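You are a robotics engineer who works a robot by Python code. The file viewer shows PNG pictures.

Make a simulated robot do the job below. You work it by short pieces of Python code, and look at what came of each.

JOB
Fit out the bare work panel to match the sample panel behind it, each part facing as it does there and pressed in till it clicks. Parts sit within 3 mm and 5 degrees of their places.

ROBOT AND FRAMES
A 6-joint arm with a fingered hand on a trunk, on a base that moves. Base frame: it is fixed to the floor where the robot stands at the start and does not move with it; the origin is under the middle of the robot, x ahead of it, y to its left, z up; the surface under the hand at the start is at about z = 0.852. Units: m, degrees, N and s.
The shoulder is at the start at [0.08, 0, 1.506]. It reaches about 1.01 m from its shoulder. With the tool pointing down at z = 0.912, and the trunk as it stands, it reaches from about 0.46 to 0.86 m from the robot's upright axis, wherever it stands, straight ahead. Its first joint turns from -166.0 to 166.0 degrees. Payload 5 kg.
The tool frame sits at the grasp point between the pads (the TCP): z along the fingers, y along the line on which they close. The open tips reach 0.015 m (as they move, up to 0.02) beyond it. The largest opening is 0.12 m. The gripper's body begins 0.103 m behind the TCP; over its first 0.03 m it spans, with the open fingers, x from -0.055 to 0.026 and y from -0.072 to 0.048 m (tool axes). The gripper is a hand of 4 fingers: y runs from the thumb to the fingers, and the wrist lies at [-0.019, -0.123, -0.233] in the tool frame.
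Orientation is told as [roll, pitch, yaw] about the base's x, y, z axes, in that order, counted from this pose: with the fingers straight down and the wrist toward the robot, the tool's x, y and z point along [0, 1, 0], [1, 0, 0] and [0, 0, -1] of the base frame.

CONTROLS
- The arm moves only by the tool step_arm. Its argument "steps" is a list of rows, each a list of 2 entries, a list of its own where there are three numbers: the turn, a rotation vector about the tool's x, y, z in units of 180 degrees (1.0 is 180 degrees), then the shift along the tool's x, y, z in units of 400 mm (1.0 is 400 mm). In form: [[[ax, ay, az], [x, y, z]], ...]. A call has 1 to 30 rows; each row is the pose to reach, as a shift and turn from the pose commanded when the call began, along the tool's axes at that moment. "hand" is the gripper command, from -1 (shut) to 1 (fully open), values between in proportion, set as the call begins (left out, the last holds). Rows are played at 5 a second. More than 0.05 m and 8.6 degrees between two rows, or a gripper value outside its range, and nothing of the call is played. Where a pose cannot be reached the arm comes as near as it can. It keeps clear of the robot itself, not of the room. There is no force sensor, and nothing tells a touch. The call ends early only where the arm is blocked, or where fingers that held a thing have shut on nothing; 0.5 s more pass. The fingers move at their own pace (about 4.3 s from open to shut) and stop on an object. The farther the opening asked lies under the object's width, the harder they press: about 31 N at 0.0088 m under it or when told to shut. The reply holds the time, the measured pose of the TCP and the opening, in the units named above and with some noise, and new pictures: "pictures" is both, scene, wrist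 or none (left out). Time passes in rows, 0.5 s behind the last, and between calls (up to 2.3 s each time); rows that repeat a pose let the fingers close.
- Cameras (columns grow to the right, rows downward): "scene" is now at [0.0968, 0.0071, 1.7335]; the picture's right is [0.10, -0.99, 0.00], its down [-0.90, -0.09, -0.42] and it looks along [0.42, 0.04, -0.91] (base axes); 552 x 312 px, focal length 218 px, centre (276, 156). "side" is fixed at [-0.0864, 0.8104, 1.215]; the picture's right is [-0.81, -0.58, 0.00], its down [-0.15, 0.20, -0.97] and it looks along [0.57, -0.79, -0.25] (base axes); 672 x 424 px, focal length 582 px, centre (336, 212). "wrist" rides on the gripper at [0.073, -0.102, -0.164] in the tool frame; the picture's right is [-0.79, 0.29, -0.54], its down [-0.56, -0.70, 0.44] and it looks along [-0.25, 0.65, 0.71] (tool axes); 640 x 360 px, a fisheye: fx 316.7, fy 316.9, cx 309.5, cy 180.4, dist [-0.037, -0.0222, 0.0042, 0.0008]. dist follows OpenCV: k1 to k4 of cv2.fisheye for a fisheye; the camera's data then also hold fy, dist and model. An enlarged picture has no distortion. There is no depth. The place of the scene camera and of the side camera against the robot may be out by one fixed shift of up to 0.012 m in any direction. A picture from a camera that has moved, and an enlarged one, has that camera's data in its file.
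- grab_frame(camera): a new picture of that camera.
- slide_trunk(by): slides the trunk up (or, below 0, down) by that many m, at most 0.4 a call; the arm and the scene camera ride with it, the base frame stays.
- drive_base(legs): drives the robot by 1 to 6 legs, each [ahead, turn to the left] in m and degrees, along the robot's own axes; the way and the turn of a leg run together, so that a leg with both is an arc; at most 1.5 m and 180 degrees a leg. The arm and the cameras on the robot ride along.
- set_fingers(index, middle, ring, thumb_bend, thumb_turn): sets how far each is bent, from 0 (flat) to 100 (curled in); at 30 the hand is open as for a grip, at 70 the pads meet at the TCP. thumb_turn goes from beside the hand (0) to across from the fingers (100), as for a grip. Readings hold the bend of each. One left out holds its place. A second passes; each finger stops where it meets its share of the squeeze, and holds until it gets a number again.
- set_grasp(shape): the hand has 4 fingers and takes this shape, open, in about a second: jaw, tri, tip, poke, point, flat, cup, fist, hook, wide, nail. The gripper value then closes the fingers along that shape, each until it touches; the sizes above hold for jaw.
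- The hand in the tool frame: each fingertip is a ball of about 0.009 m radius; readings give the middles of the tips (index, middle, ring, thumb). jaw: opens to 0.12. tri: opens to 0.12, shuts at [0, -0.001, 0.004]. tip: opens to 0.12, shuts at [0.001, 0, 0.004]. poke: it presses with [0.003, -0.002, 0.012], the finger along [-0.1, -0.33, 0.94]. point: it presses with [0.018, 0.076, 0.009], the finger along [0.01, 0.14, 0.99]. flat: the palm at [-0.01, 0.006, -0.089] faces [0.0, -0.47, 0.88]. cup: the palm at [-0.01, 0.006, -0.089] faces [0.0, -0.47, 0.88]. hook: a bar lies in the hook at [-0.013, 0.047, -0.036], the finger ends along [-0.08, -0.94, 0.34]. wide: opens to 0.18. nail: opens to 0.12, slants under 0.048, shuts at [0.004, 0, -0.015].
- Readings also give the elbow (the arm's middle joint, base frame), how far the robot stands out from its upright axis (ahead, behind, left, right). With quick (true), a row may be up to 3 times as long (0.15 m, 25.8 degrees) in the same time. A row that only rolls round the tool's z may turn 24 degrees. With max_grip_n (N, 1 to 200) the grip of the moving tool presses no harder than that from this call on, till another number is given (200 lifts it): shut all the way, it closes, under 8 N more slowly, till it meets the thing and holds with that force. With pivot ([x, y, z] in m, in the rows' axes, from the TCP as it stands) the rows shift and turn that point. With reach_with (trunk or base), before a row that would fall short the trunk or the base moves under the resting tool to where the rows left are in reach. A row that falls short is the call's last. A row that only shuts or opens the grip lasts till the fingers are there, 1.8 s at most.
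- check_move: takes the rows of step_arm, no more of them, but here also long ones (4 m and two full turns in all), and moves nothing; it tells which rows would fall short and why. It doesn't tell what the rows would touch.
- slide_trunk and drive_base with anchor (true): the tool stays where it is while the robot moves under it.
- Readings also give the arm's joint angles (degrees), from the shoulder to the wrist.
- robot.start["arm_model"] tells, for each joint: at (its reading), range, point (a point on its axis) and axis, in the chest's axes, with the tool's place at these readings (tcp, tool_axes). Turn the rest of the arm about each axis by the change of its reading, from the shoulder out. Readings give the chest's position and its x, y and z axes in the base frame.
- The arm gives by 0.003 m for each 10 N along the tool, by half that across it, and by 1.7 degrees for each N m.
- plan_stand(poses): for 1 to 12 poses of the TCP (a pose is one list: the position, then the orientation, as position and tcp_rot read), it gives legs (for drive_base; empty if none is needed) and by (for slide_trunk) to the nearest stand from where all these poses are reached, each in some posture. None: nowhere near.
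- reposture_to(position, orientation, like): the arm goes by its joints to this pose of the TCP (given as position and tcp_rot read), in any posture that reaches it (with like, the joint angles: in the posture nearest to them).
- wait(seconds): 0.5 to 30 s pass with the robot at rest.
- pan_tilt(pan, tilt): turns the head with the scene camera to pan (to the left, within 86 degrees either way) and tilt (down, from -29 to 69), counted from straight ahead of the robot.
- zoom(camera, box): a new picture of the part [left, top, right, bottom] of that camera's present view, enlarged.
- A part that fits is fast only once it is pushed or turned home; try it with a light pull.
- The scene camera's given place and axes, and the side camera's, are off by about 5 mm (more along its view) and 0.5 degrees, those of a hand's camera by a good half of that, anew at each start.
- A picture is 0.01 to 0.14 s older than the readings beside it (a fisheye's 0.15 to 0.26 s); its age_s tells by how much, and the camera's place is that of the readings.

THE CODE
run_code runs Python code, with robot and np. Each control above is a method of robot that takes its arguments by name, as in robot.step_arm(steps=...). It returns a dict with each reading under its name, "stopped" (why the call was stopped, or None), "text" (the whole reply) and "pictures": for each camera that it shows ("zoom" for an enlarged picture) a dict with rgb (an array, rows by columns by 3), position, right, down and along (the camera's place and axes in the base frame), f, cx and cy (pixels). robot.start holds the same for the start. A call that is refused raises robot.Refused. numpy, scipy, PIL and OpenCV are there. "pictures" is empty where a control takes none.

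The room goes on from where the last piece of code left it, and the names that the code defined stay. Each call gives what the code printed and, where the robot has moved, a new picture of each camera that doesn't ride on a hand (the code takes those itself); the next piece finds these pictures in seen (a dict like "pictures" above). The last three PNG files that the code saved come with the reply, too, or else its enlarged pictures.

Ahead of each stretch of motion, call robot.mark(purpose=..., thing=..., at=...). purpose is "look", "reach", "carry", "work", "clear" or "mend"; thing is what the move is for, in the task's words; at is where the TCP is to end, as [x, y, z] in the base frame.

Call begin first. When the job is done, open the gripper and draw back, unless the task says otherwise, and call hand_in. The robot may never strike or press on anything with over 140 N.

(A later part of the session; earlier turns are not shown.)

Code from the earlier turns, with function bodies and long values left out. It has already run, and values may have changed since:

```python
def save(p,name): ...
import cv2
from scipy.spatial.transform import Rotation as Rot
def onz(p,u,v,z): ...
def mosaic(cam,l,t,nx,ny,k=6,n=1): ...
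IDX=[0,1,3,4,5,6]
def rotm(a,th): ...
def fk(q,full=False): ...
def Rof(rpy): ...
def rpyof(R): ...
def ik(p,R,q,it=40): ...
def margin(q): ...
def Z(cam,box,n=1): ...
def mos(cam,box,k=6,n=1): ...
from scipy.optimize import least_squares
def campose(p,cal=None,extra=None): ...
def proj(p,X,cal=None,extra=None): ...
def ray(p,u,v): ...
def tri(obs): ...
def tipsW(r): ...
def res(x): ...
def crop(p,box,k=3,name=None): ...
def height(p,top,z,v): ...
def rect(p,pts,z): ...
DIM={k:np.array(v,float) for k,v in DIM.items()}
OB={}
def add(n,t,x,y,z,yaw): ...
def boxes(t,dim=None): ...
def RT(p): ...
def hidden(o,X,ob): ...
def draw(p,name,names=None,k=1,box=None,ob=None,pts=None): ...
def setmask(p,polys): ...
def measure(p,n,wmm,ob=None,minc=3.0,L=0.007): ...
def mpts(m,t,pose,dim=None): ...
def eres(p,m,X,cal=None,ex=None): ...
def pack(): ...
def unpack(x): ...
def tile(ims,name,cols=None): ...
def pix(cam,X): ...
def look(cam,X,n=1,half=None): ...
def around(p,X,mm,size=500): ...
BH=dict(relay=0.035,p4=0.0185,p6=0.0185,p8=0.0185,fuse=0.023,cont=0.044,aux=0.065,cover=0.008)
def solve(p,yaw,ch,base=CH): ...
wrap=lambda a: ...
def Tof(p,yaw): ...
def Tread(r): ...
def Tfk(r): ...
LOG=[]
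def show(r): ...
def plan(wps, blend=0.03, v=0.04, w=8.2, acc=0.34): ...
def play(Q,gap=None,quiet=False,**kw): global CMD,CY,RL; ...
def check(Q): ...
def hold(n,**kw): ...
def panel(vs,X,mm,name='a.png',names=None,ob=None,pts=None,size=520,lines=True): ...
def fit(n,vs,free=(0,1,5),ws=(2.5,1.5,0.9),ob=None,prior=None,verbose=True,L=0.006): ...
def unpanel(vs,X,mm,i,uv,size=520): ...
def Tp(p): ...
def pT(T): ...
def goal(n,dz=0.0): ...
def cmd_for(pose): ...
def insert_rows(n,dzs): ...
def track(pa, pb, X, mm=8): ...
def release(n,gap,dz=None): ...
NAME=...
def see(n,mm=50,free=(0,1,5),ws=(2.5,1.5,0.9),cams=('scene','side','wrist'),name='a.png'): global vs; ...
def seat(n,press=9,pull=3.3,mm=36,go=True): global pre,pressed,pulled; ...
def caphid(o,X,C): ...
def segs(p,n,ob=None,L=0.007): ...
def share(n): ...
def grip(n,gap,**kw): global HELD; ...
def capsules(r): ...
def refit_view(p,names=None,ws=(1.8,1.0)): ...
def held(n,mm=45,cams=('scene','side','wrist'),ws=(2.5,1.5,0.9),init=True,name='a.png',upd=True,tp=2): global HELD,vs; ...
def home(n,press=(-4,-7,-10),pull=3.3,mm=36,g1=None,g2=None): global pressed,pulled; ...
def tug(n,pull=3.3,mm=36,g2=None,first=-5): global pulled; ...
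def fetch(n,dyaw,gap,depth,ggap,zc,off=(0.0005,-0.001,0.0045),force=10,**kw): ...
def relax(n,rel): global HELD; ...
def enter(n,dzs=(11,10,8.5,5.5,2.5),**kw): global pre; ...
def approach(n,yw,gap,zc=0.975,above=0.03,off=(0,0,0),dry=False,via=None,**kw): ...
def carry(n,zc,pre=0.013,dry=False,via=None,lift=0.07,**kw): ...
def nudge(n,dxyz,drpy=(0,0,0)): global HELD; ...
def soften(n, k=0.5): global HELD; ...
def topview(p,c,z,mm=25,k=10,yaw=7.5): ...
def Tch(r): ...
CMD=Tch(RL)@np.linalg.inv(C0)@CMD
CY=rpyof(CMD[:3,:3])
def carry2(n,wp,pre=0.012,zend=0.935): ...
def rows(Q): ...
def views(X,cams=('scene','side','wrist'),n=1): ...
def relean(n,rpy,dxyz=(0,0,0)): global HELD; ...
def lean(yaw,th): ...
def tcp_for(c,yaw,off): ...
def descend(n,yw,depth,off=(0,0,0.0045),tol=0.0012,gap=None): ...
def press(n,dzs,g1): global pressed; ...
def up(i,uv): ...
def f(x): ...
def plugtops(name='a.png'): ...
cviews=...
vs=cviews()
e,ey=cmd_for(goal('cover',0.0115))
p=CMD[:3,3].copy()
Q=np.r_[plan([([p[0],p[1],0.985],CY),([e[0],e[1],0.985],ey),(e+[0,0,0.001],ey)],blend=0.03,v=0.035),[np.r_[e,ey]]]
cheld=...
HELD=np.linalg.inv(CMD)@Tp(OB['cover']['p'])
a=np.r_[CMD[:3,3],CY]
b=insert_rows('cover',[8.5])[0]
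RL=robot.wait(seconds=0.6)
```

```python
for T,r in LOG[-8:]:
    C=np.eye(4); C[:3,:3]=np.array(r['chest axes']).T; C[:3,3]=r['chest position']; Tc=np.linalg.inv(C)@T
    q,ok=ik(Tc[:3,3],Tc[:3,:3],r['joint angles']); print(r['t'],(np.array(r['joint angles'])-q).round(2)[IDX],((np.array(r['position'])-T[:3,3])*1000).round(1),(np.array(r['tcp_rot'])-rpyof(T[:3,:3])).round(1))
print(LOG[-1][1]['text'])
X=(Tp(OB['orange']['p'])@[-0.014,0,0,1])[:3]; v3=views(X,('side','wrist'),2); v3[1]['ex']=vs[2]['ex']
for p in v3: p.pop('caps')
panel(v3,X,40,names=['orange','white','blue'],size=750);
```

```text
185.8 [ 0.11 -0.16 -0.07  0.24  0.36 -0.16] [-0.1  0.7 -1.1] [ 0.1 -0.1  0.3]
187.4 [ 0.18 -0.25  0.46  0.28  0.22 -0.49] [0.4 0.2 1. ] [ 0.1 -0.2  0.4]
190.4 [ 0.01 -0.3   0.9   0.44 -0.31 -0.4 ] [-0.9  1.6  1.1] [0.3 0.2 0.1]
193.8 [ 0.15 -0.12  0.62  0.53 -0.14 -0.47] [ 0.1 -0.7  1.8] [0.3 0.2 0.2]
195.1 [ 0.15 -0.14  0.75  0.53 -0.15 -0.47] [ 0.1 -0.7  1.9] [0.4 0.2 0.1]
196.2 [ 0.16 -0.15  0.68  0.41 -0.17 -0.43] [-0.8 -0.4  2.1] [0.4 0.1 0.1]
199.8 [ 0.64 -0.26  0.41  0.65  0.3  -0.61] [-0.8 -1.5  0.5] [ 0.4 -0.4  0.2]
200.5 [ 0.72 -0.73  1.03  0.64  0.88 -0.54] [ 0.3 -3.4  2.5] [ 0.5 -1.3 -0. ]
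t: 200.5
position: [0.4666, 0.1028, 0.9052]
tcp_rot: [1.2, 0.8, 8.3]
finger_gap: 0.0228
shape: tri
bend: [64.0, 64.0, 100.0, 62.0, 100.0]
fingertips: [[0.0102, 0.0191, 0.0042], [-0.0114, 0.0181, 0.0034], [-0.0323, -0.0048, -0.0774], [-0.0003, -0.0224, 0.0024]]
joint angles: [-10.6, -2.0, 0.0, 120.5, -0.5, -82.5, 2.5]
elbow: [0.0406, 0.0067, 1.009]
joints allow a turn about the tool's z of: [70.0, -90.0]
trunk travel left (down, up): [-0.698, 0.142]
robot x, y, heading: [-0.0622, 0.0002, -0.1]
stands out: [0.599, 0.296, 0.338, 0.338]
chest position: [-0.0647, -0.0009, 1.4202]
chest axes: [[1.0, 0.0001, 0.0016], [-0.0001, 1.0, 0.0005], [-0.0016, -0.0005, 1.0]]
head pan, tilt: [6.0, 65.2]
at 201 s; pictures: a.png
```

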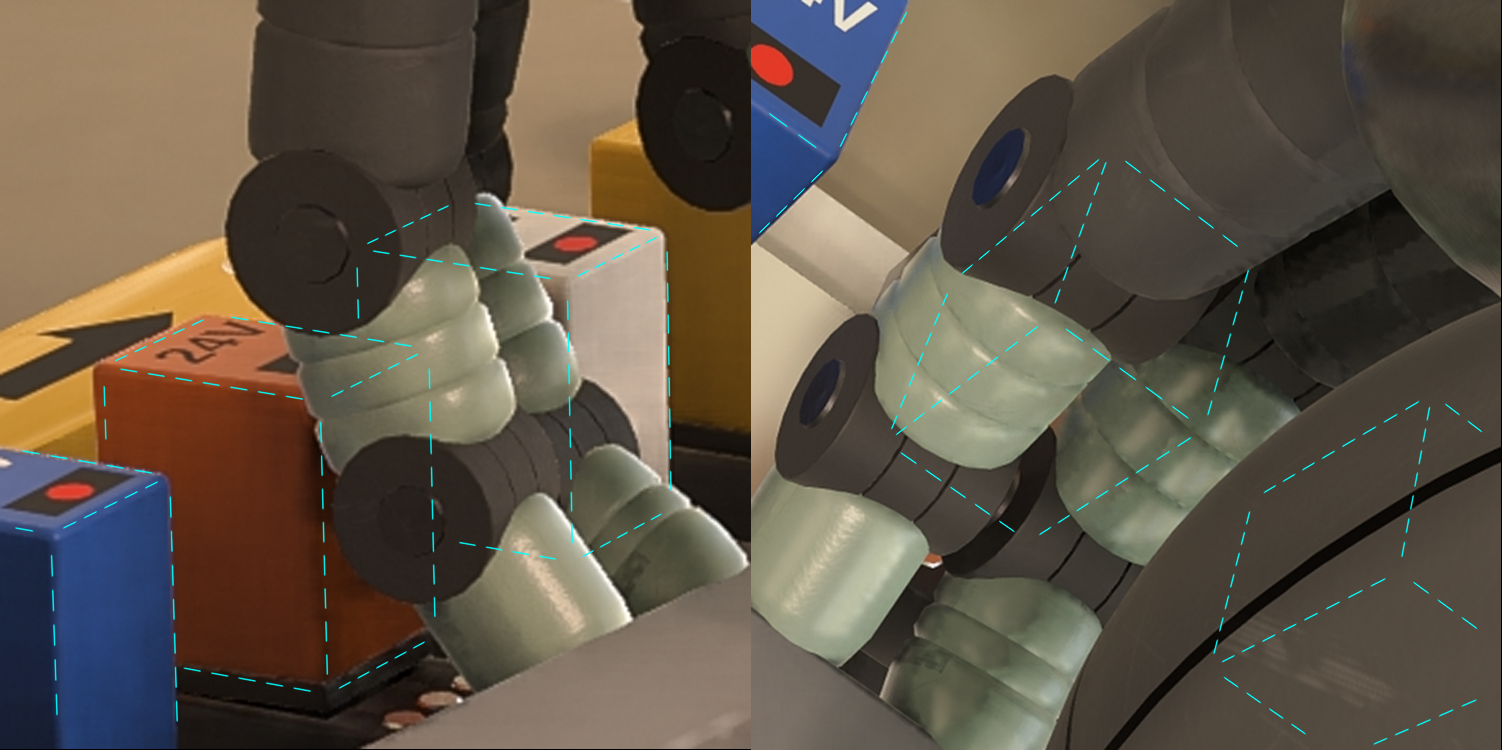

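```python
p=robot.grab_frame(camera='wrist')['pictures']['wrist']
from PIL import Image
Image.fromarray(p['rgb']).resize((1280,720),Image.LANCZOS).save('a.png')
X=np.array([0.48,0.105,0.905])
c=pix('side',X)
ps=mos('side',[round(c[0])-112,round(c[1])-90,round(c[0])+112,round(c[1])+52])
Image.fromarray(ps['rgb']).save('b.png')
c=pix('scene',X)
pc=Z('scene',[round(c[0])-46,round(c[1])-26,round(c[0])+46,round(c[1])+26],2)
Image.fromarray(pc['rgb']).resize((1104,624),Image.LANCZOS).save('c.png')
```

```text
at 201 s; pictures: a.png, b.png, c.png
```

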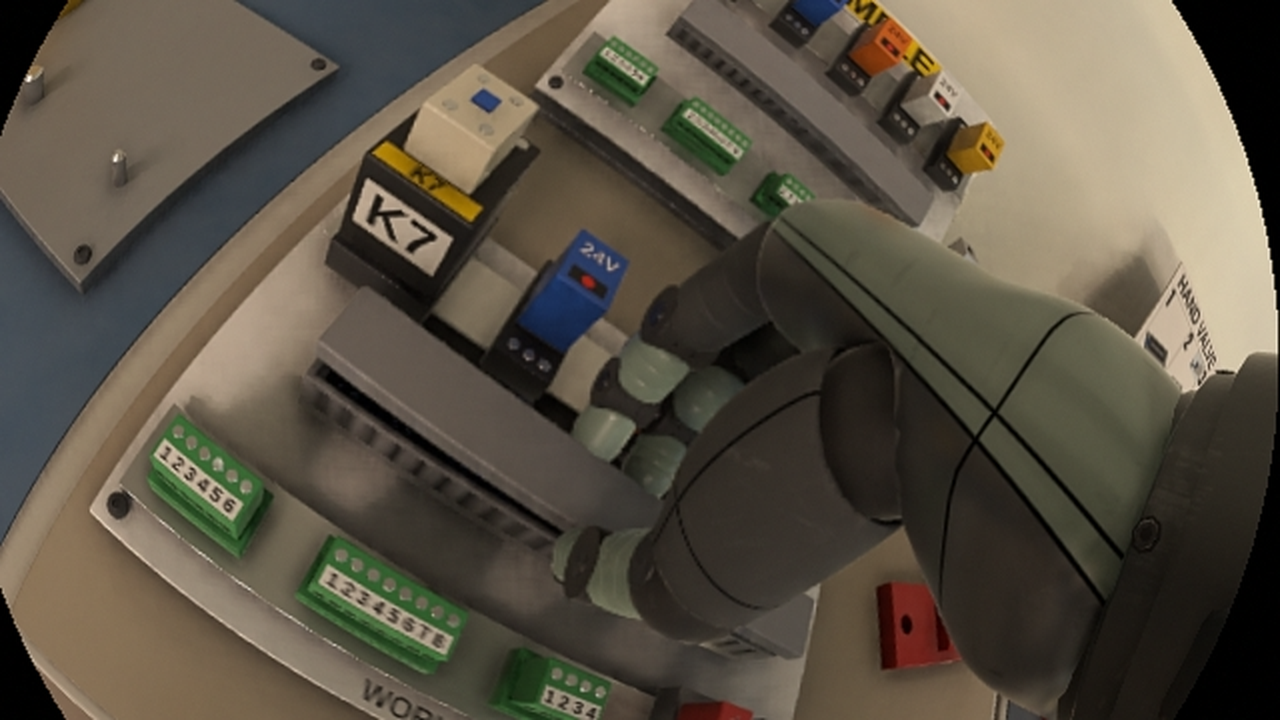

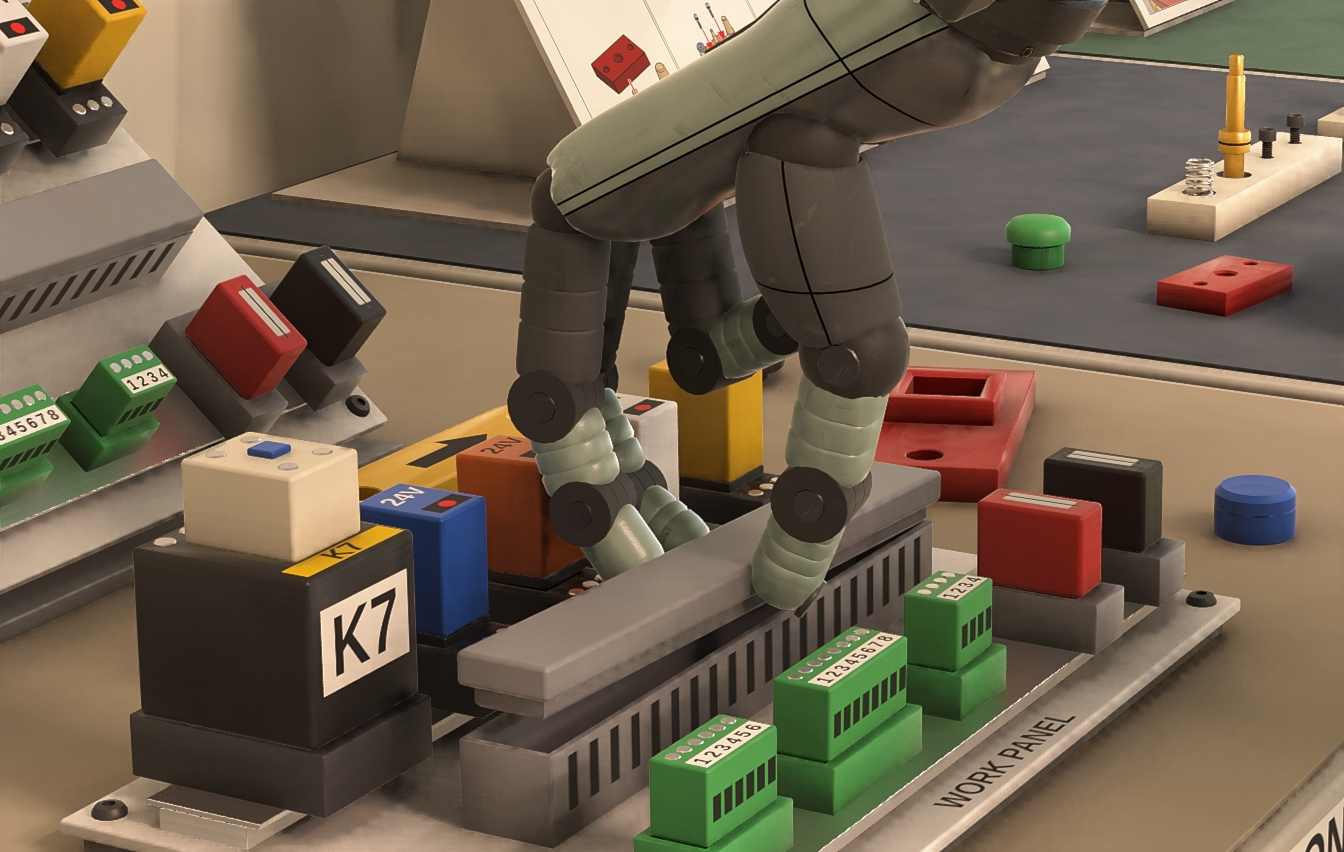

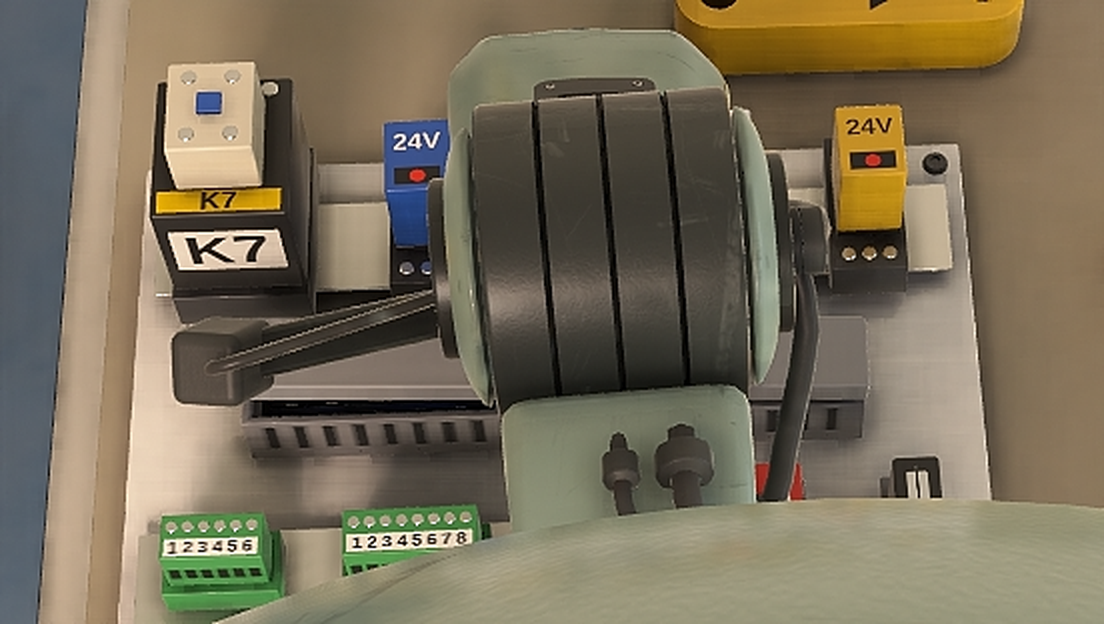

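```python
for C_,r in LOG[-9:]:
    print(r['t'], C_[:3,3].round(4), rpyof(C_[:3,:3]).round(2), r['position'], r['tcp_rot'], ((np.array(r['position'])-C_[:3,3])*1000).round(1), (np.array(r['tcp_rot'])-rpyof(C_[:3,:3])).round(1), r['chest position'], r['robot x, y, heading'], r['bend'], r['finger_gap'])
Tg=Tp(goal('cover'))
L=(Tg@[0,0.095,0,1])[:3]; R=(Tg@[0,-0.095,0,1])[:3]
pl=look('side',L,3); pr=look('side',R,3); pm=look('side',np.array([0.505,0.105,0.915]),3)
tile([cv2.resize(pl['rgb'],None,fx=1.4,fy=1.4,interpolation=cv2.INTER_CUBIC),cv2.resize(pr['rgb'],None,fx=1.4,fy=1.4,interpolation=cv2.INTER_CUBIC)],'a.png')
Image.fromarray(cv2.resize(pm['rgb'],None,fx=2,fy=2,interpolation=cv2.INTER_CUBIC)).save('b.png')
wl=look('wrist',L,2,half=(45,45)); wr=look('wrist',R,2,half=(45,45)); wm=look('wrist',np.array([0.505,0.105,0.915]),2,half=(60,60))
tile([cv2.resize(w['rgb'],(600,600),interpolation=cv2.INTER_CUBIC) for w in (wl,wm,wr)],'c.png')
print(wl['rgb'].shape)
```

```text
184.9 [0.3888 0.2038 0.8835] [ 0.59 -2.13  6.83] [0.3894, 0.2044, 0.8956] [1.1, -2.8, 7.0] [ 0.6  0.6 12.1] [ 0.5 -0.7  0.2] [-0.0661, -0.0013, 1.5544] [-0.0622, 0.0002, -0.1] [67.0, 67.0, 100.0, 67.0, 100.0] 0.0108
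185.8 [0.3888 0.2038 0.8986] [ 0.59 -2.13  6.83] [0.3887, 0.2045, 0.8975] [0.7, -2.2, 7.1] [-0.1  0.7 -1.1] [ 0.1 -0.1  0.3] [-0.0632, 0.0013, 1.5543] [-0.062, 0.0002, -0.1] [67.0, 67.0, 100.0, 67.0, 100.0] 0.0104
187.4 [0.3888 0.2038 0.8986] [ 0.59 -2.13  6.83] [0.3892, 0.204, 0.8996] [0.7, -2.3, 7.2] [0.4 0.2 1. ] [ 0.1 -0.2  0.4] [-0.0634, -0.0, 1.555] [-0.0621, 0.0002, -0.1] [60.0, 60.0, 95.0, 59.0, 100.0] 0.0318
190.4 [0.632  0.3864 1.035 ] [  0.    0.  -15.3] [0.6311, 0.388, 1.0361] [0.3, 0.2, -15.2] [-0.9  1.6  1.1] [0.3 0.2 0.1] [-0.0634, 0.0001, 1.555] [-0.0621, 0.0002, -0.1] [56.0, 56.0, 95.0, 56.0, 100.0] 0.0429
193.8 [0.6319 0.3862 0.8672] [  0.    0.  -15.2] [0.632, 0.3855, 0.869] [0.3, 0.2, -15.0] [ 0.1 -0.7  1.8] [0.3 0.2 0.2] [-0.062, 0.0004, 1.4205] [-0.0621, 0.0002, -0.1] [56.0, 56.0, 95.0, 56.0, 100.0] 0.0429
195.1 [0.6319 0.3862 0.8672] [  0.    0.  -15.2] [0.632, 0.3855, 0.8691] [0.4, 0.2, -15.1] [ 0.1 -0.7  1.9] [0.4 0.2 0.1] [-0.0621, 0.0003, 1.4204] [-0.0621, 0.0002, -0.1] [63.0, 63.0, 99.0, 62.0, 100.0] 0.0228
196.2 [0.6319 0.3862 0.8872] [  0.    0.  -15.2] [0.6311, 0.3858, 0.8893] [0.4, 0.1, -15.1] [-0.8 -0.4  2.1] [0.4 0.1 0.1] [-0.0621, 0.0003, 1.4205] [-0.0621, 0.0002, -0.1] [63.0, 63.0, 100.0, 62.0, 100.0] 0.0216
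199.8 [0.4658 0.1038 0.9052] [0.42 0.   7.3 ] [0.465, 0.1023, 0.9057] [0.8, -0.4, 7.5] [-0.8 -1.5  0.5] [ 0.4 -0.4  0.2] [-0.0642, -0.0004, 1.4202] [-0.0622, 0.0002, -0.1] [63.0, 64.0, 100.0, 62.0, 100.0] 0.0235
200.5 [0.4663 0.1062 0.9027] [0.75 2.07 8.32] [0.4666, 0.1028, 0.9052] [1.2, 0.8, 8.3] [ 0.3 -3.4  2.5] [ 0.5 -1.3 -0. ] [-0.0647, -0.0009, 1.4202] [-0.0622, 0.0002, -0.1] [64.0, 64.0, 100.0, 62.0, 100.0] 0.0228
(640, 640, 3)
at 201 s; pictures: a.png, b.png, c.png
```

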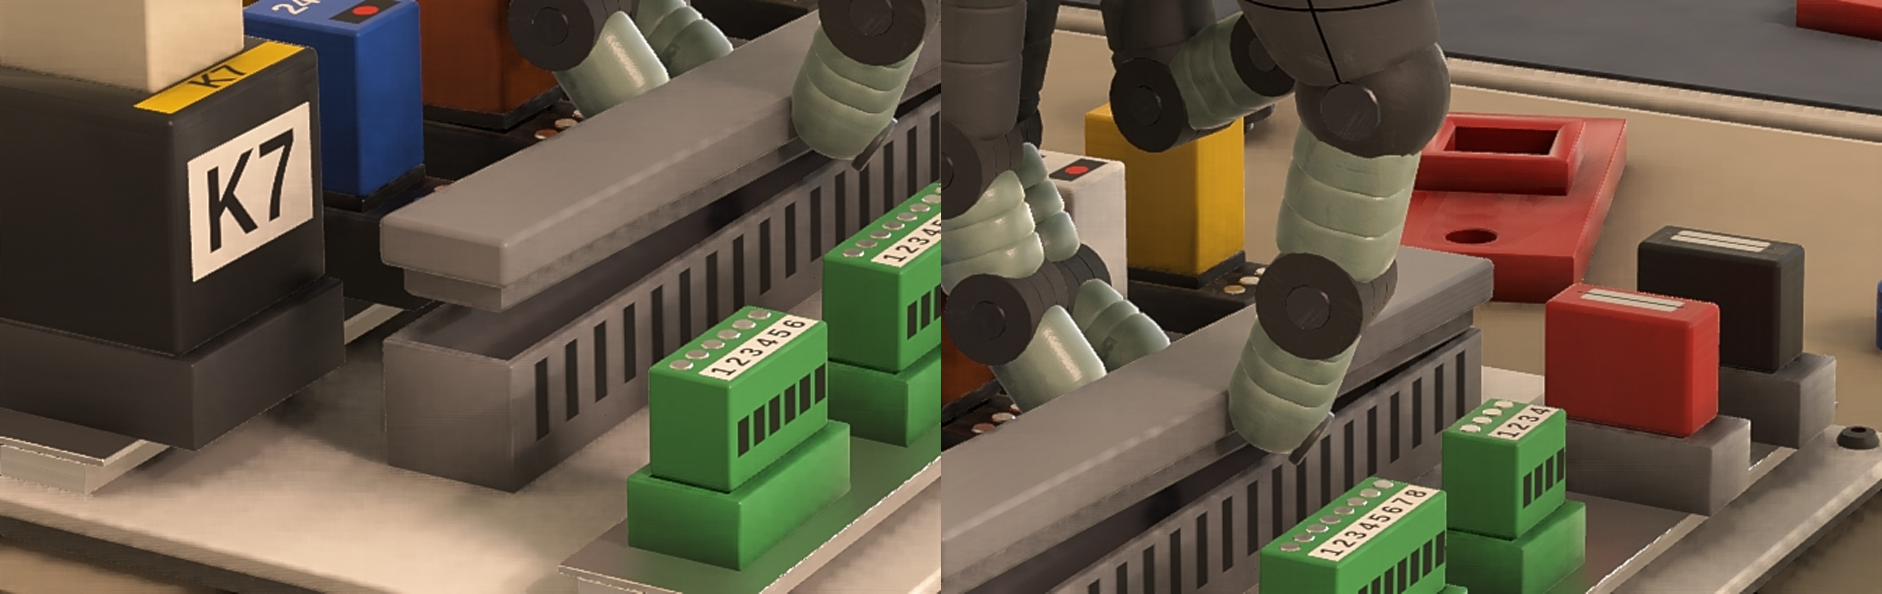

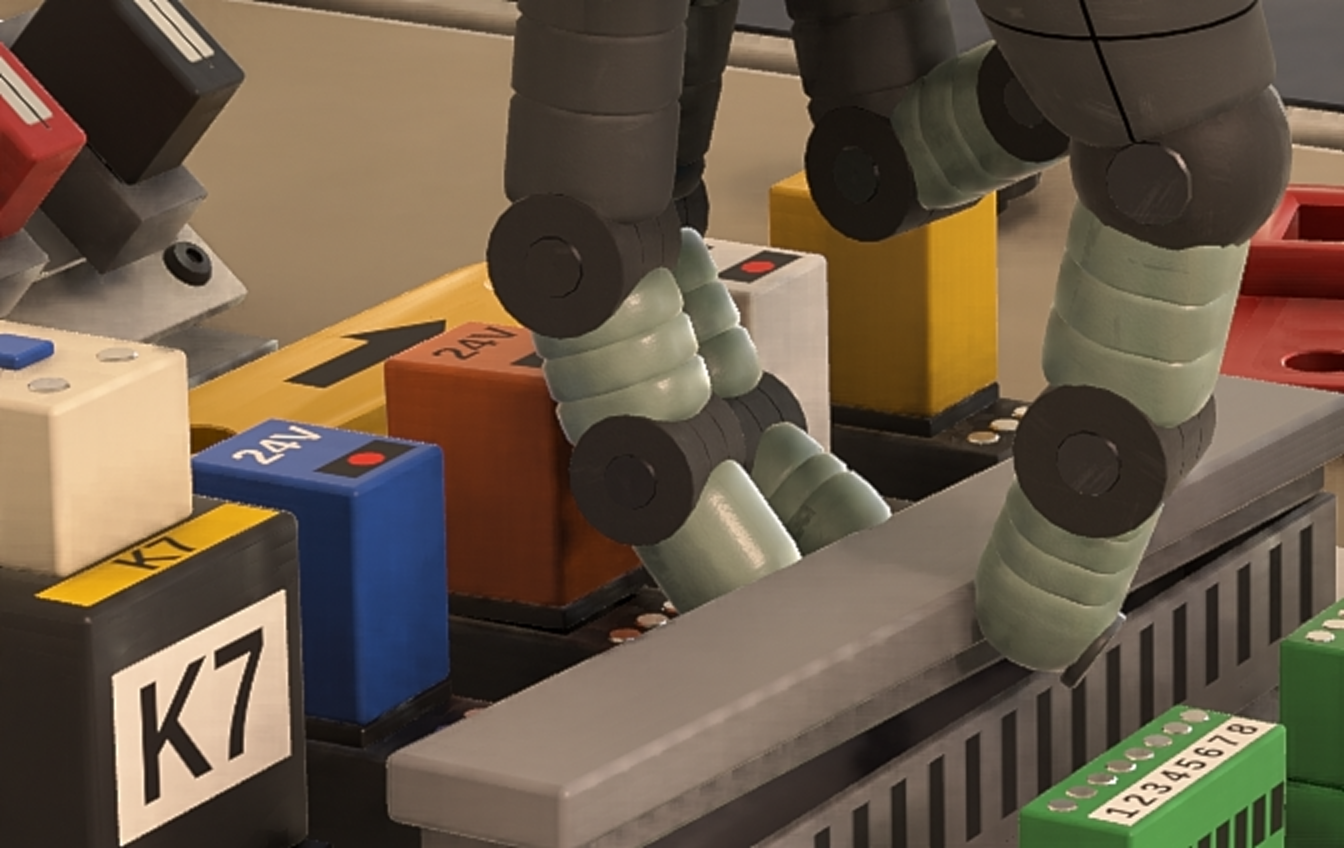

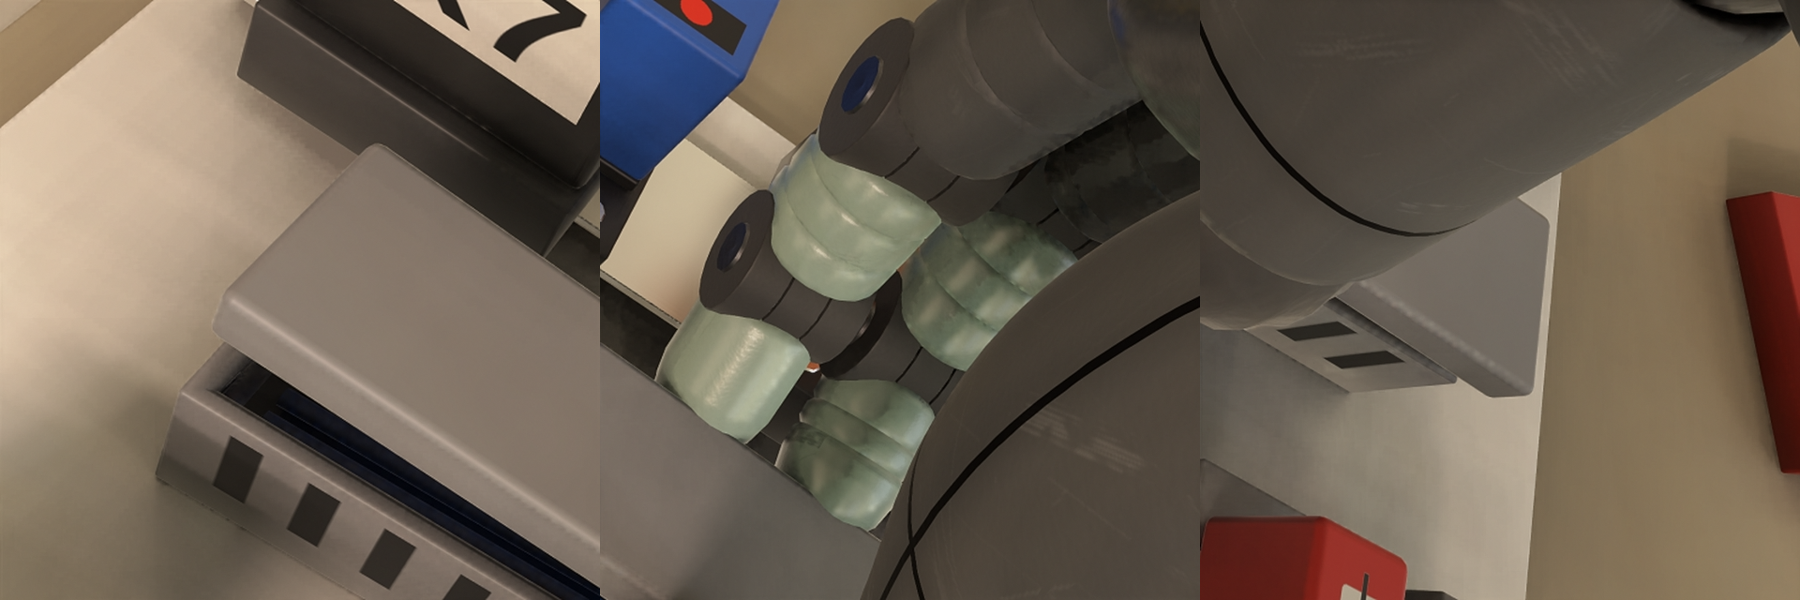

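```python
print(OB['cover']['p'], goal('cover'), OB['duct']['p'])
print({k:v for k,v in DIM.items()})
```

```text
[ 0.4647  0.1041  0.9017  0.6509 -3.6616  5.7011] [0.4649 0.1044 0.8926 0.     0.     7.5   ] [0.4649 0.1044 0.8851 0.     0.     7.5082]
{'relay': array([27.5439, 21.4555, 32.602 , 22.1018, 16.6829, 10.6044]), 'p4': array([15.    , 21.8   , 18.3565, 12.0074, 20.2333,  7.3283]), 'p6': array([15.    , 31.8   , 18.8275, 11.2   , 28.5   ,  7.8037]), 'p8': array([15.    , 41.8   , 18.2404, 11.4213, 39.5654,  7.5844]), 'fuse': array([31.2504, 14.5522, 22.9629, 26.    , 10.    ,  7.792 ]), 'aux': array([33.5912, 27.3803, 21.3151, 23.0084, 17.2855,  6.9336]), 'cont': array([53.6057, 43.3525, 43.5106, 48.2071, 35.2495,  7.3562]), 'cover': array([ 26.1, 205.5,   7.6,  20.5, 199.5,   6. ]), 'cs': array([59.3334, 45.6899, 16.201 ]), 'rs': array([53.6719, 25.648 , 16.0662]), 's4': array([21.5626, 27.1081, 12.158 ]), 's6': array([21.5513, 37.232 , 12.1274]), 's8': array([21.4104, 47.4043, 12.2171]), 'fs': array([43.6429, 18.6595, 14.2539]), 'duct': array([ 26.247 , 205.5773,  24.1905]), 'panel': array([202., 290.,   3.]), 'hole': array([26. , 21. ,  0.1])}
at 201 s; pictures: none, as the robot has not moved
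```

```python
def cpt(po,su,sv,z,foot=False):
    d=DIM['cover']/1000
    return (Tp(po)@[su*d[3 if foot else 0]/2,sv*d[4 if foot else 1]/2,z/1000,1])[:3]
def dpt(su,sv,z=0):
    d=DIM['duct']/1000
    return (Tp(OB['duct']['p'])@[su*d[0]/2,sv*d[1]/2,z/1000,1])[:3]
k=640/600
obsD=[(pl,(1,1,0),np.array([385,341])/1.4),(pl,(-1,1,0),np.array([512,360])/1.4),(pr,(-1,-1,0),np.array([1481-941,331])/1.4),(wl,(-1,1,0),np.array([183,391])*k),(wr,(-1,-1,0),np.array([256,381])*k)]
offs={}
for p,c,uv in obsD:
    e=uv-proj(p,dpt(*c)); print(p['cam'],c,e.round(1)); offs.setdefault(id(p),[]).append(e)
obsC=[(pl,(1,1,0),np.array([381,220])/1.4),(pl,(-1,1,0),np.array([505,240])/1.4),(pl,(1,1,-7.6),np.array([381,263])/1.4),(pl,(-1,1,-7.6),np.array([504,284])/1.4),
(pl,(1,1,-13.6,True),np.array([405,296])/1.4),(pl,(-1,1,-13.6,True),np.array([501,312])/1.4),
(pr,(-1,-1,0),np.array([1492-941,262])/1.4),(pr,(-1,-1,-7.6),np.array([1491-941,299])/1.4),(pr,(-1,-1,-13.6,True),np.array([1474-941,325])/1.4),
(wl,(1,1,0),np.array([376,141])*k),(wl,(-1,1,0),np.array([224,290])*k),(wl,(-1,1,-7.6),np.array([213,330])*k),
(wr,(1,-1,0),np.array([350,220])*k),(wr,(-1,-1,0),np.array([334,396])*k),(wr,(-1,-1,-7.6),np.array([293,397])*k)]
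def fres(x):
    return np.concatenate([(uv-np.mean(offs[id(p)],0)-proj(p,cpt(x,*c)))/(1 if p['cam']=='side' else 2.5) for p,c,uv in obsC])
s_=least_squares(fres,OB['cover']['p'],x_scale=[.001,.001,.001,1,1,1]); print(s_.x.round(4), s_.fun.round(1))
OB['cover']['p']=s_.x.copy()
def ends():
    Tg=np.linalg.inv(Tp(goal('cover')))@Tp(OB['cover']['p'])
    print('  top ends u,v,z (mm): left',((Tg@[0,0.103,0,1])[:3]*1000-[0,103,0]).round(1),'right',((Tg@[0,-0.103,0,1])[:3]*1000+[0,103,0]).round(1),'ang',pT(Tg)[3:].round(2))
    print('  foot ends vs rim: left',((Tg@[0,0.1,-0.0136,1])[:3]*1000-[0,100,-7.5]).round(1),'right',((Tg@[0,-0.1,-0.0136,1])[:3]*1000+[0,100,7.5]).round(1))
ends()
# finger joints
print('tips',tipsW(RL).round(4))
```

```text
side (1, 1, 0) [1.2 2.3]
side (-1, 1, 0) [ 1.9 -2.9]
side (-1, -1, 0) [0.1 2.8]
wrist (-1, 1, 0) [ 1.1 14.7]
wrist (-1, -1, 0) [0.3 5.4]
[0.4644 0.1036 0.9034 1.7901 1.5941 6.5031] [ 1.1 -0.9  0.9 -2.  -0.   0.2 -0.7 -0.6 -0.2  2.3 -1.   1.2 -0.3  0.2 -1.2  1.4 -0.2 -1.2 -0.5 -0.8 -0.4 -1.   0.9  1.4  0.9  0.1  0.1  1.5  0.   0.3]
  top ends u,v,z (mm): left [ 1.3 -0.8 14. ] right [-2.5 -0.6  7.5] ang [ 1.79  1.59 -1.  ]
  foot ends vs rim: left [ 0.8 -0.4  7.8] right [-2.8 -0.2  1.5]
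tips [[0.484  0.1157 0.9008]
 [0.4861 0.0942 0.9012]
 [0.4678 0.0687 0.9819]
 [0.4444 0.0993 0.903 ]]
at 201 s; pictures: none, as the robot has not moved
```

```python
p_pts=OB['cover']['p'].copy()
cheld(init=False,upd=False,ws=(1.2,0.9))
k2=640/600
# index DIP and PIP disc centres (left faces)
dip=tri([(pm,np.array([630,481])/2),(wm,np.array([733-600,243])*k2)]); pip=tri([(pm,np.array([552,267])/2),(wm,np.array([860-600,84])*k2)])
Td=np.linalg.inv(Tp(OB['duct']['p']))
for nm,X in (('dip',dip),('pip',pip),('itip',tipsW(RL)[0]),('mtip',tipsW(RL)[1]),('thumb',tipsW(RL)[3])):
    print(nm,X.round(4),((Td@np.r_[X,1])[:3]*1000).round(1))
print((Td@np.r_[OB['rs2']['p'][:3],1])[:3]*1000)
```

```text
wrist refit 127 [ 0.1  0.3  1.5  0.1 -0.9 -0.2]
cover [ 0.4639  0.1035  0.9031  1.7721 -1.8418  6.2603] n [('scene', 21), ('side', 49), ('wrist', 24)] med 0.56 sd [0.17 0.1  0.11 0.07 0.48 0.12] chg [-0.5 -0.1 -0.2 -0.  -3.4 -0.2]
  ends u,v,z (mm): left [ 1.  -0.8 13.7] right [-3.2 -0.7  7.3] ang [ 1.77 -1.84 -1.24]
dip [0.4913 0.1289 0.9161] [29.4 20.8 31. ]
pip [0.5009 0.1321 0.9447] [39.3 22.8 59.6]
itip [0.484  0.1157 0.9008] [20.4  8.8 15.7]
mtip [0.4861 0.0942 0.9012] [ 19.7 -12.9  16.1]
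thumb [0.4444 0.0993 0.903 ] [-20.9  -2.3  17.9]
[65.9915 -8.0436 -0.2759]
at 201 s; pictures: a.png, b.png, c.png
```

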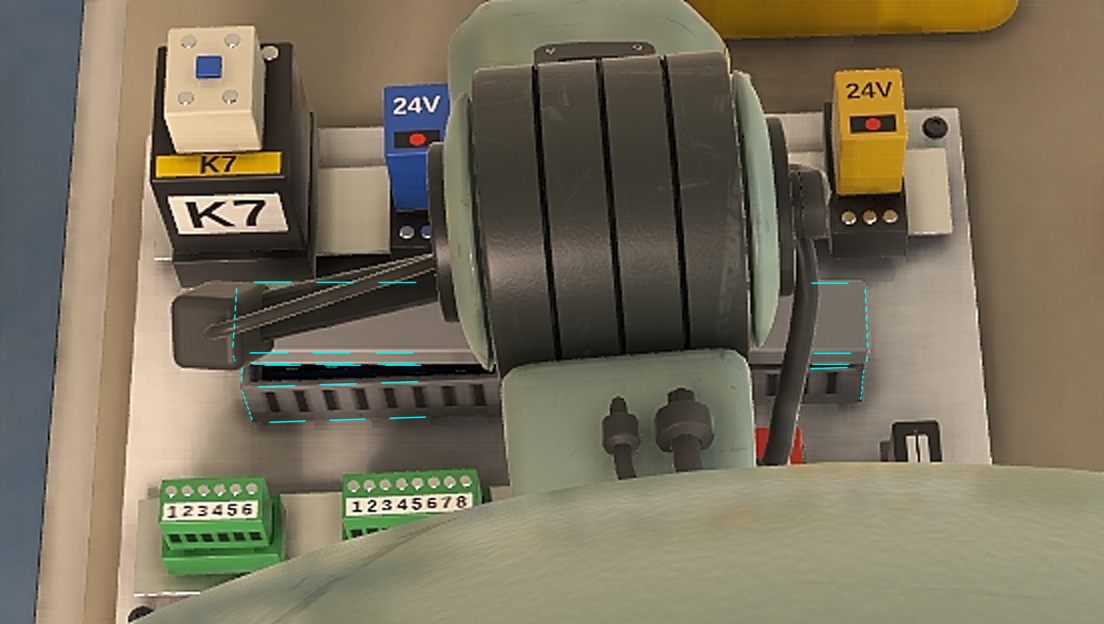

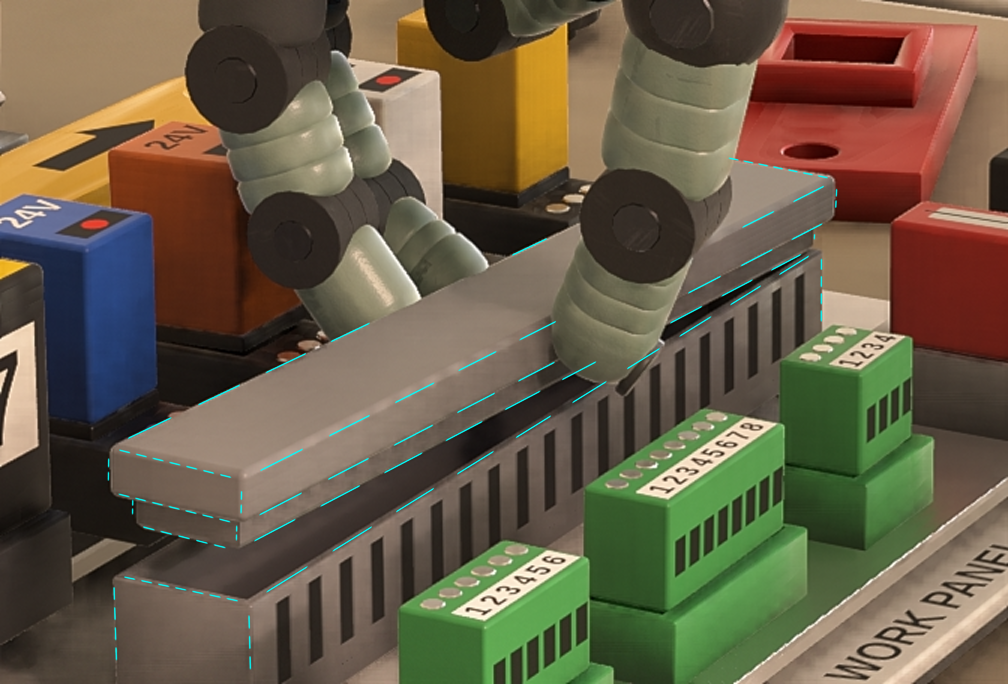

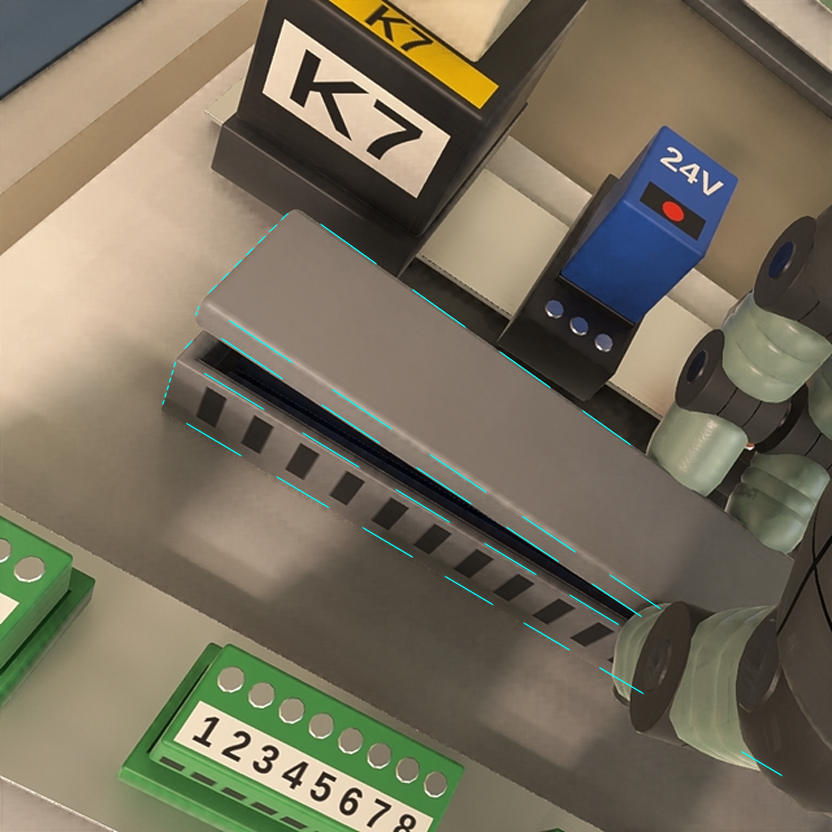

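```python
p=robot.grab_frame(camera='side')['pictures']['side']
Image.fromarray(p['rgb']).resize((1344,848),Image.LANCZOS).save('a.png')
p=Z('side',[448,100,672,400]); Image.fromarray(p['rgb']).resize((p['rgb'].shape[1]*3//2,p['rgb'].shape[0]*3//2),Image.LANCZOS).save('b.png')
p=robot.grab_frame(camera='scene')['pictures']['scene']
Image.fromarray(p['rgb']).resize((1104,624),Image.LANCZOS).save('c.png')
print(robot.start['arm_model'])
for C_,r in LOG[-4:]: print(r['joint angles'], r['elbow'], r['chest axes'], ((Tfk(r)[:3,3]-np.array(r['position']))*1000).round(1), (rpyof(Tfk(r)[:3,:3])-np.array(r['tcp_rot'])).round(1))
```

```text
{'at': [-26.88, 29.03, 0.0, 99.67, -15.83, -94.61, 20.74], 'range': [[-164.0, 164.0], [-66.0, 124.0], [0.0, 0.0], [2.0, 147.0], [-164.0, 164.0], [-115.0, 115.0], [-172.0, 172.0]], 'point': [[0.0799, -0.0001, 0.1051], [0.0799, -0.0001, 0.0001], [0.1327, 0.0267, -0.1067], [0.2863, 0.1045, -0.3371], [0.3836, 0.1539, -0.2992], [0.5445, 0.2354, -0.1547], [0.5866, 0.2354, -0.2106]], 'axis': [[0.0001, 0.0001, -1.0], [0.4522, -0.8919, 0.0], [0.0, 0.0, 0.0], [0.4522, -0.8919, 0.0], [0.696, 0.3528, 0.6254], [0.2829, -0.9353, 0.2128], [0.6019, 0.0003, -0.7986]], 'slides': [False, False, False, False, False, False, False], 'tcp': [0.6674, 0.2549, -0.3877], 'tool_axes': [[-0.0001, 1.0, 0.0003], [1.0, 0.0001, 0.0001], [0.0001, 0.0003, -1.0]]}
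[-39.0, 40.0, 0.0, 51.4, -30.8, -70.3, 59.3] [0.2421, 0.1843, 1.133] [[1.0, 0.0003, -0.0001], [-0.0003, 1.0, -0.0001], [0.0001, 0.0001, 1.0]] [0.5 1.3 0.8] [ 0.  -0.1  0.1]
[-39.0, 39.7, 0.0, 55.2, -30.3, -73.4, 57.4] [0.2424, 0.1827, 1.1319] [[1.0, 0.0003, 0.0], [-0.0003, 1.0, -0.0002], [0.0, 0.0002, 1.0]] [1.2 0.2 0.1] [-0.1  0.   0. ]
[-10.9, -3.0, 0.0, 121.2, -1.6, -80.9, 3.4] [0.0349, 0.0014, 1.0072] [[1.0, 0.0003, 0.0012], [-0.0003, 1.0, 0.0002], [-0.0012, -0.0002, 1.0]] [ 0.8 -1.2  1.2] [-0.1 -0.  -0. ]
[-10.6, -2.0, 0.0, 120.5, -0.5, -82.5, 2.5] [0.0406, 0.0067, 1.009] [[1.0, 0.0001, 0.0016], [-0.0001, 1.0, 0.0005], [-0.0016, -0.0005, 1.0]] [-0.7  0.   1.3] [-0.2  0.1  0.1]
at 201 s; pictures: a.png, b.png, c.png
```

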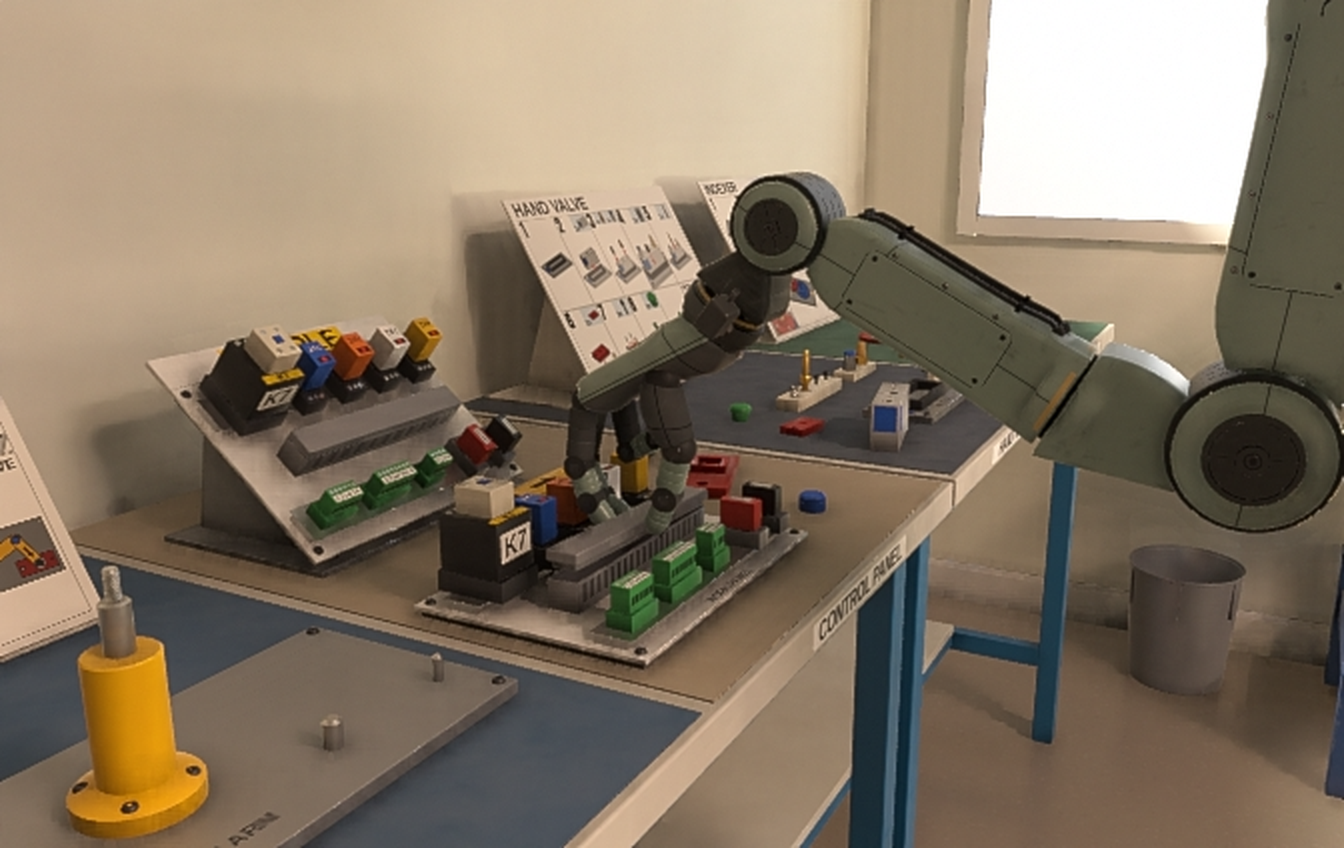

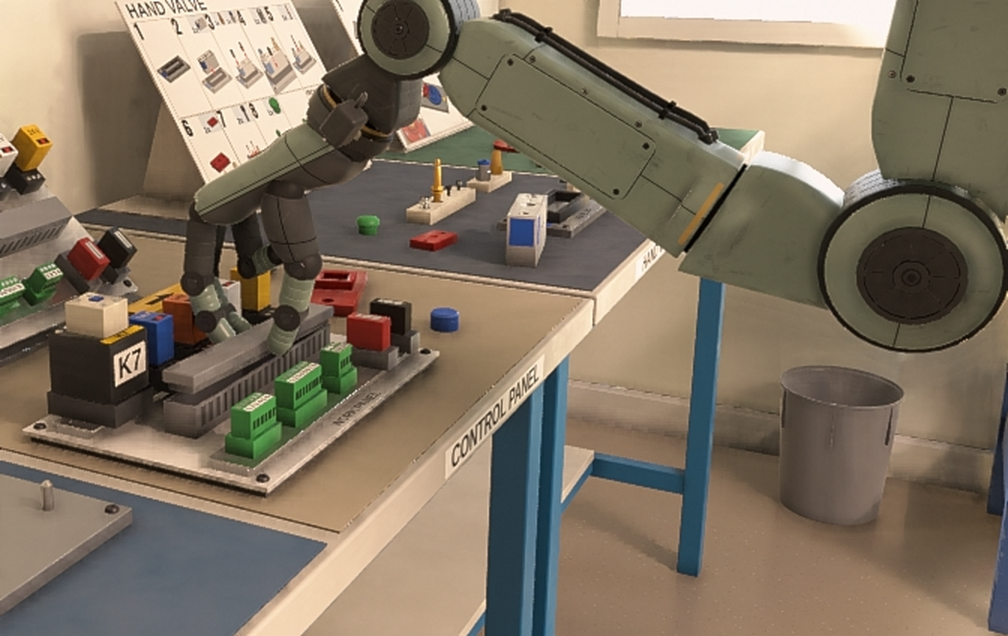

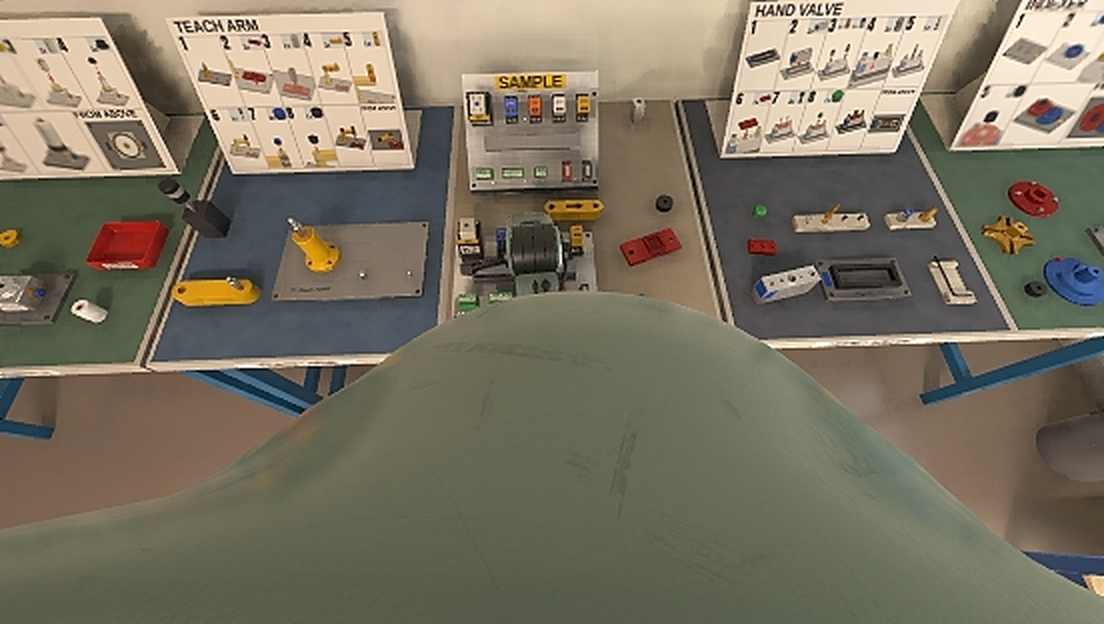

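```python
Teff=Tof(np.array(RL['position'])-[-0.0003,-0.0003,0.002],np.array(RL['tcp_rot'])-[0.35,0.1,0.15])
pc_=(OB['cover']['p']+p_pts)/2
HELD=np.linalg.inv(Teff)@Tp(pc_)
U=np.array([np.cos(np.radians(7.5)),np.sin(np.radians(7.5)),0]); V=np.array([-U[1],U[0],0])
def Rlean(yaw,pitch,roll=0): return Rot.from_euler('ZYX',[yaw,pitch,roll],degrees=True).as_matrix()
R0=Rof([0,0,0])
Rn=Rlean(8.0,-7.0,0.1)@R0; rpy=rpyof(Rn)
ctop=goal('cover',0.0115)[:3]-U*0.0016
pos=ctop-Rn@HELD[:3,3]
print(pos,rpy,CMD[:3,3],CY)
print(pT(Tof(pos,rpy)@HELD))
Q=plan([(pos,rpy)]); print(Q.round(4)); check(Q)
robot.mark(purpose='mend',thing=NAME['cover'],at=pos.tolist())
play(Q)
```

```text
[0.4661 0.1037 0.9044] [ 0.1 -7.   8. ] [0.4663 0.1062 0.9027] [0.7498 2.0697 8.3191]
[ 0.4633  0.1042  0.9041  1.2691 -7.8433  6.2261]
[[ 0.4663  0.1056  0.9031  0.5873 -0.1977  8.2393]
 [ 0.4661  0.1043  0.9039  0.2624 -4.7326  8.0798]
 [ 0.4661  0.1037  0.9044  0.1    -7.      8.    ]]
check: 3 rows; every row is in reach
fingertips at the last pose, as now bent (base frame): [[0.485, 0.116, 0.902], [0.487, 0.094, 0.902], [0.458, 0.067, 0.979], [0.446, 0.099, 0.898]]
t 202.2 stop None pos [0.468, 0.1015, 0.9038] [0.2, -7.2, 8.4] d(mm) [ 1.9 -2.2 -0.6] fk d [ 1.   0.3 -0.1] gap 0.0233 chest 1.4199
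   q [-11.3, -7.4, 0.0, 122.5, -2.0, -71.1, 3.0] bend [64.0, 63.0, 100.0, 62.0, 100.0] tips [[0.0102, 0.0191, 0.0042], [-0.0111, 0.0193, 0.0047], [-0.0323, -0.0048, -0.0774], [0.0, -0.0214, 0.003]]
at 202 s; pictures: scene, side
```

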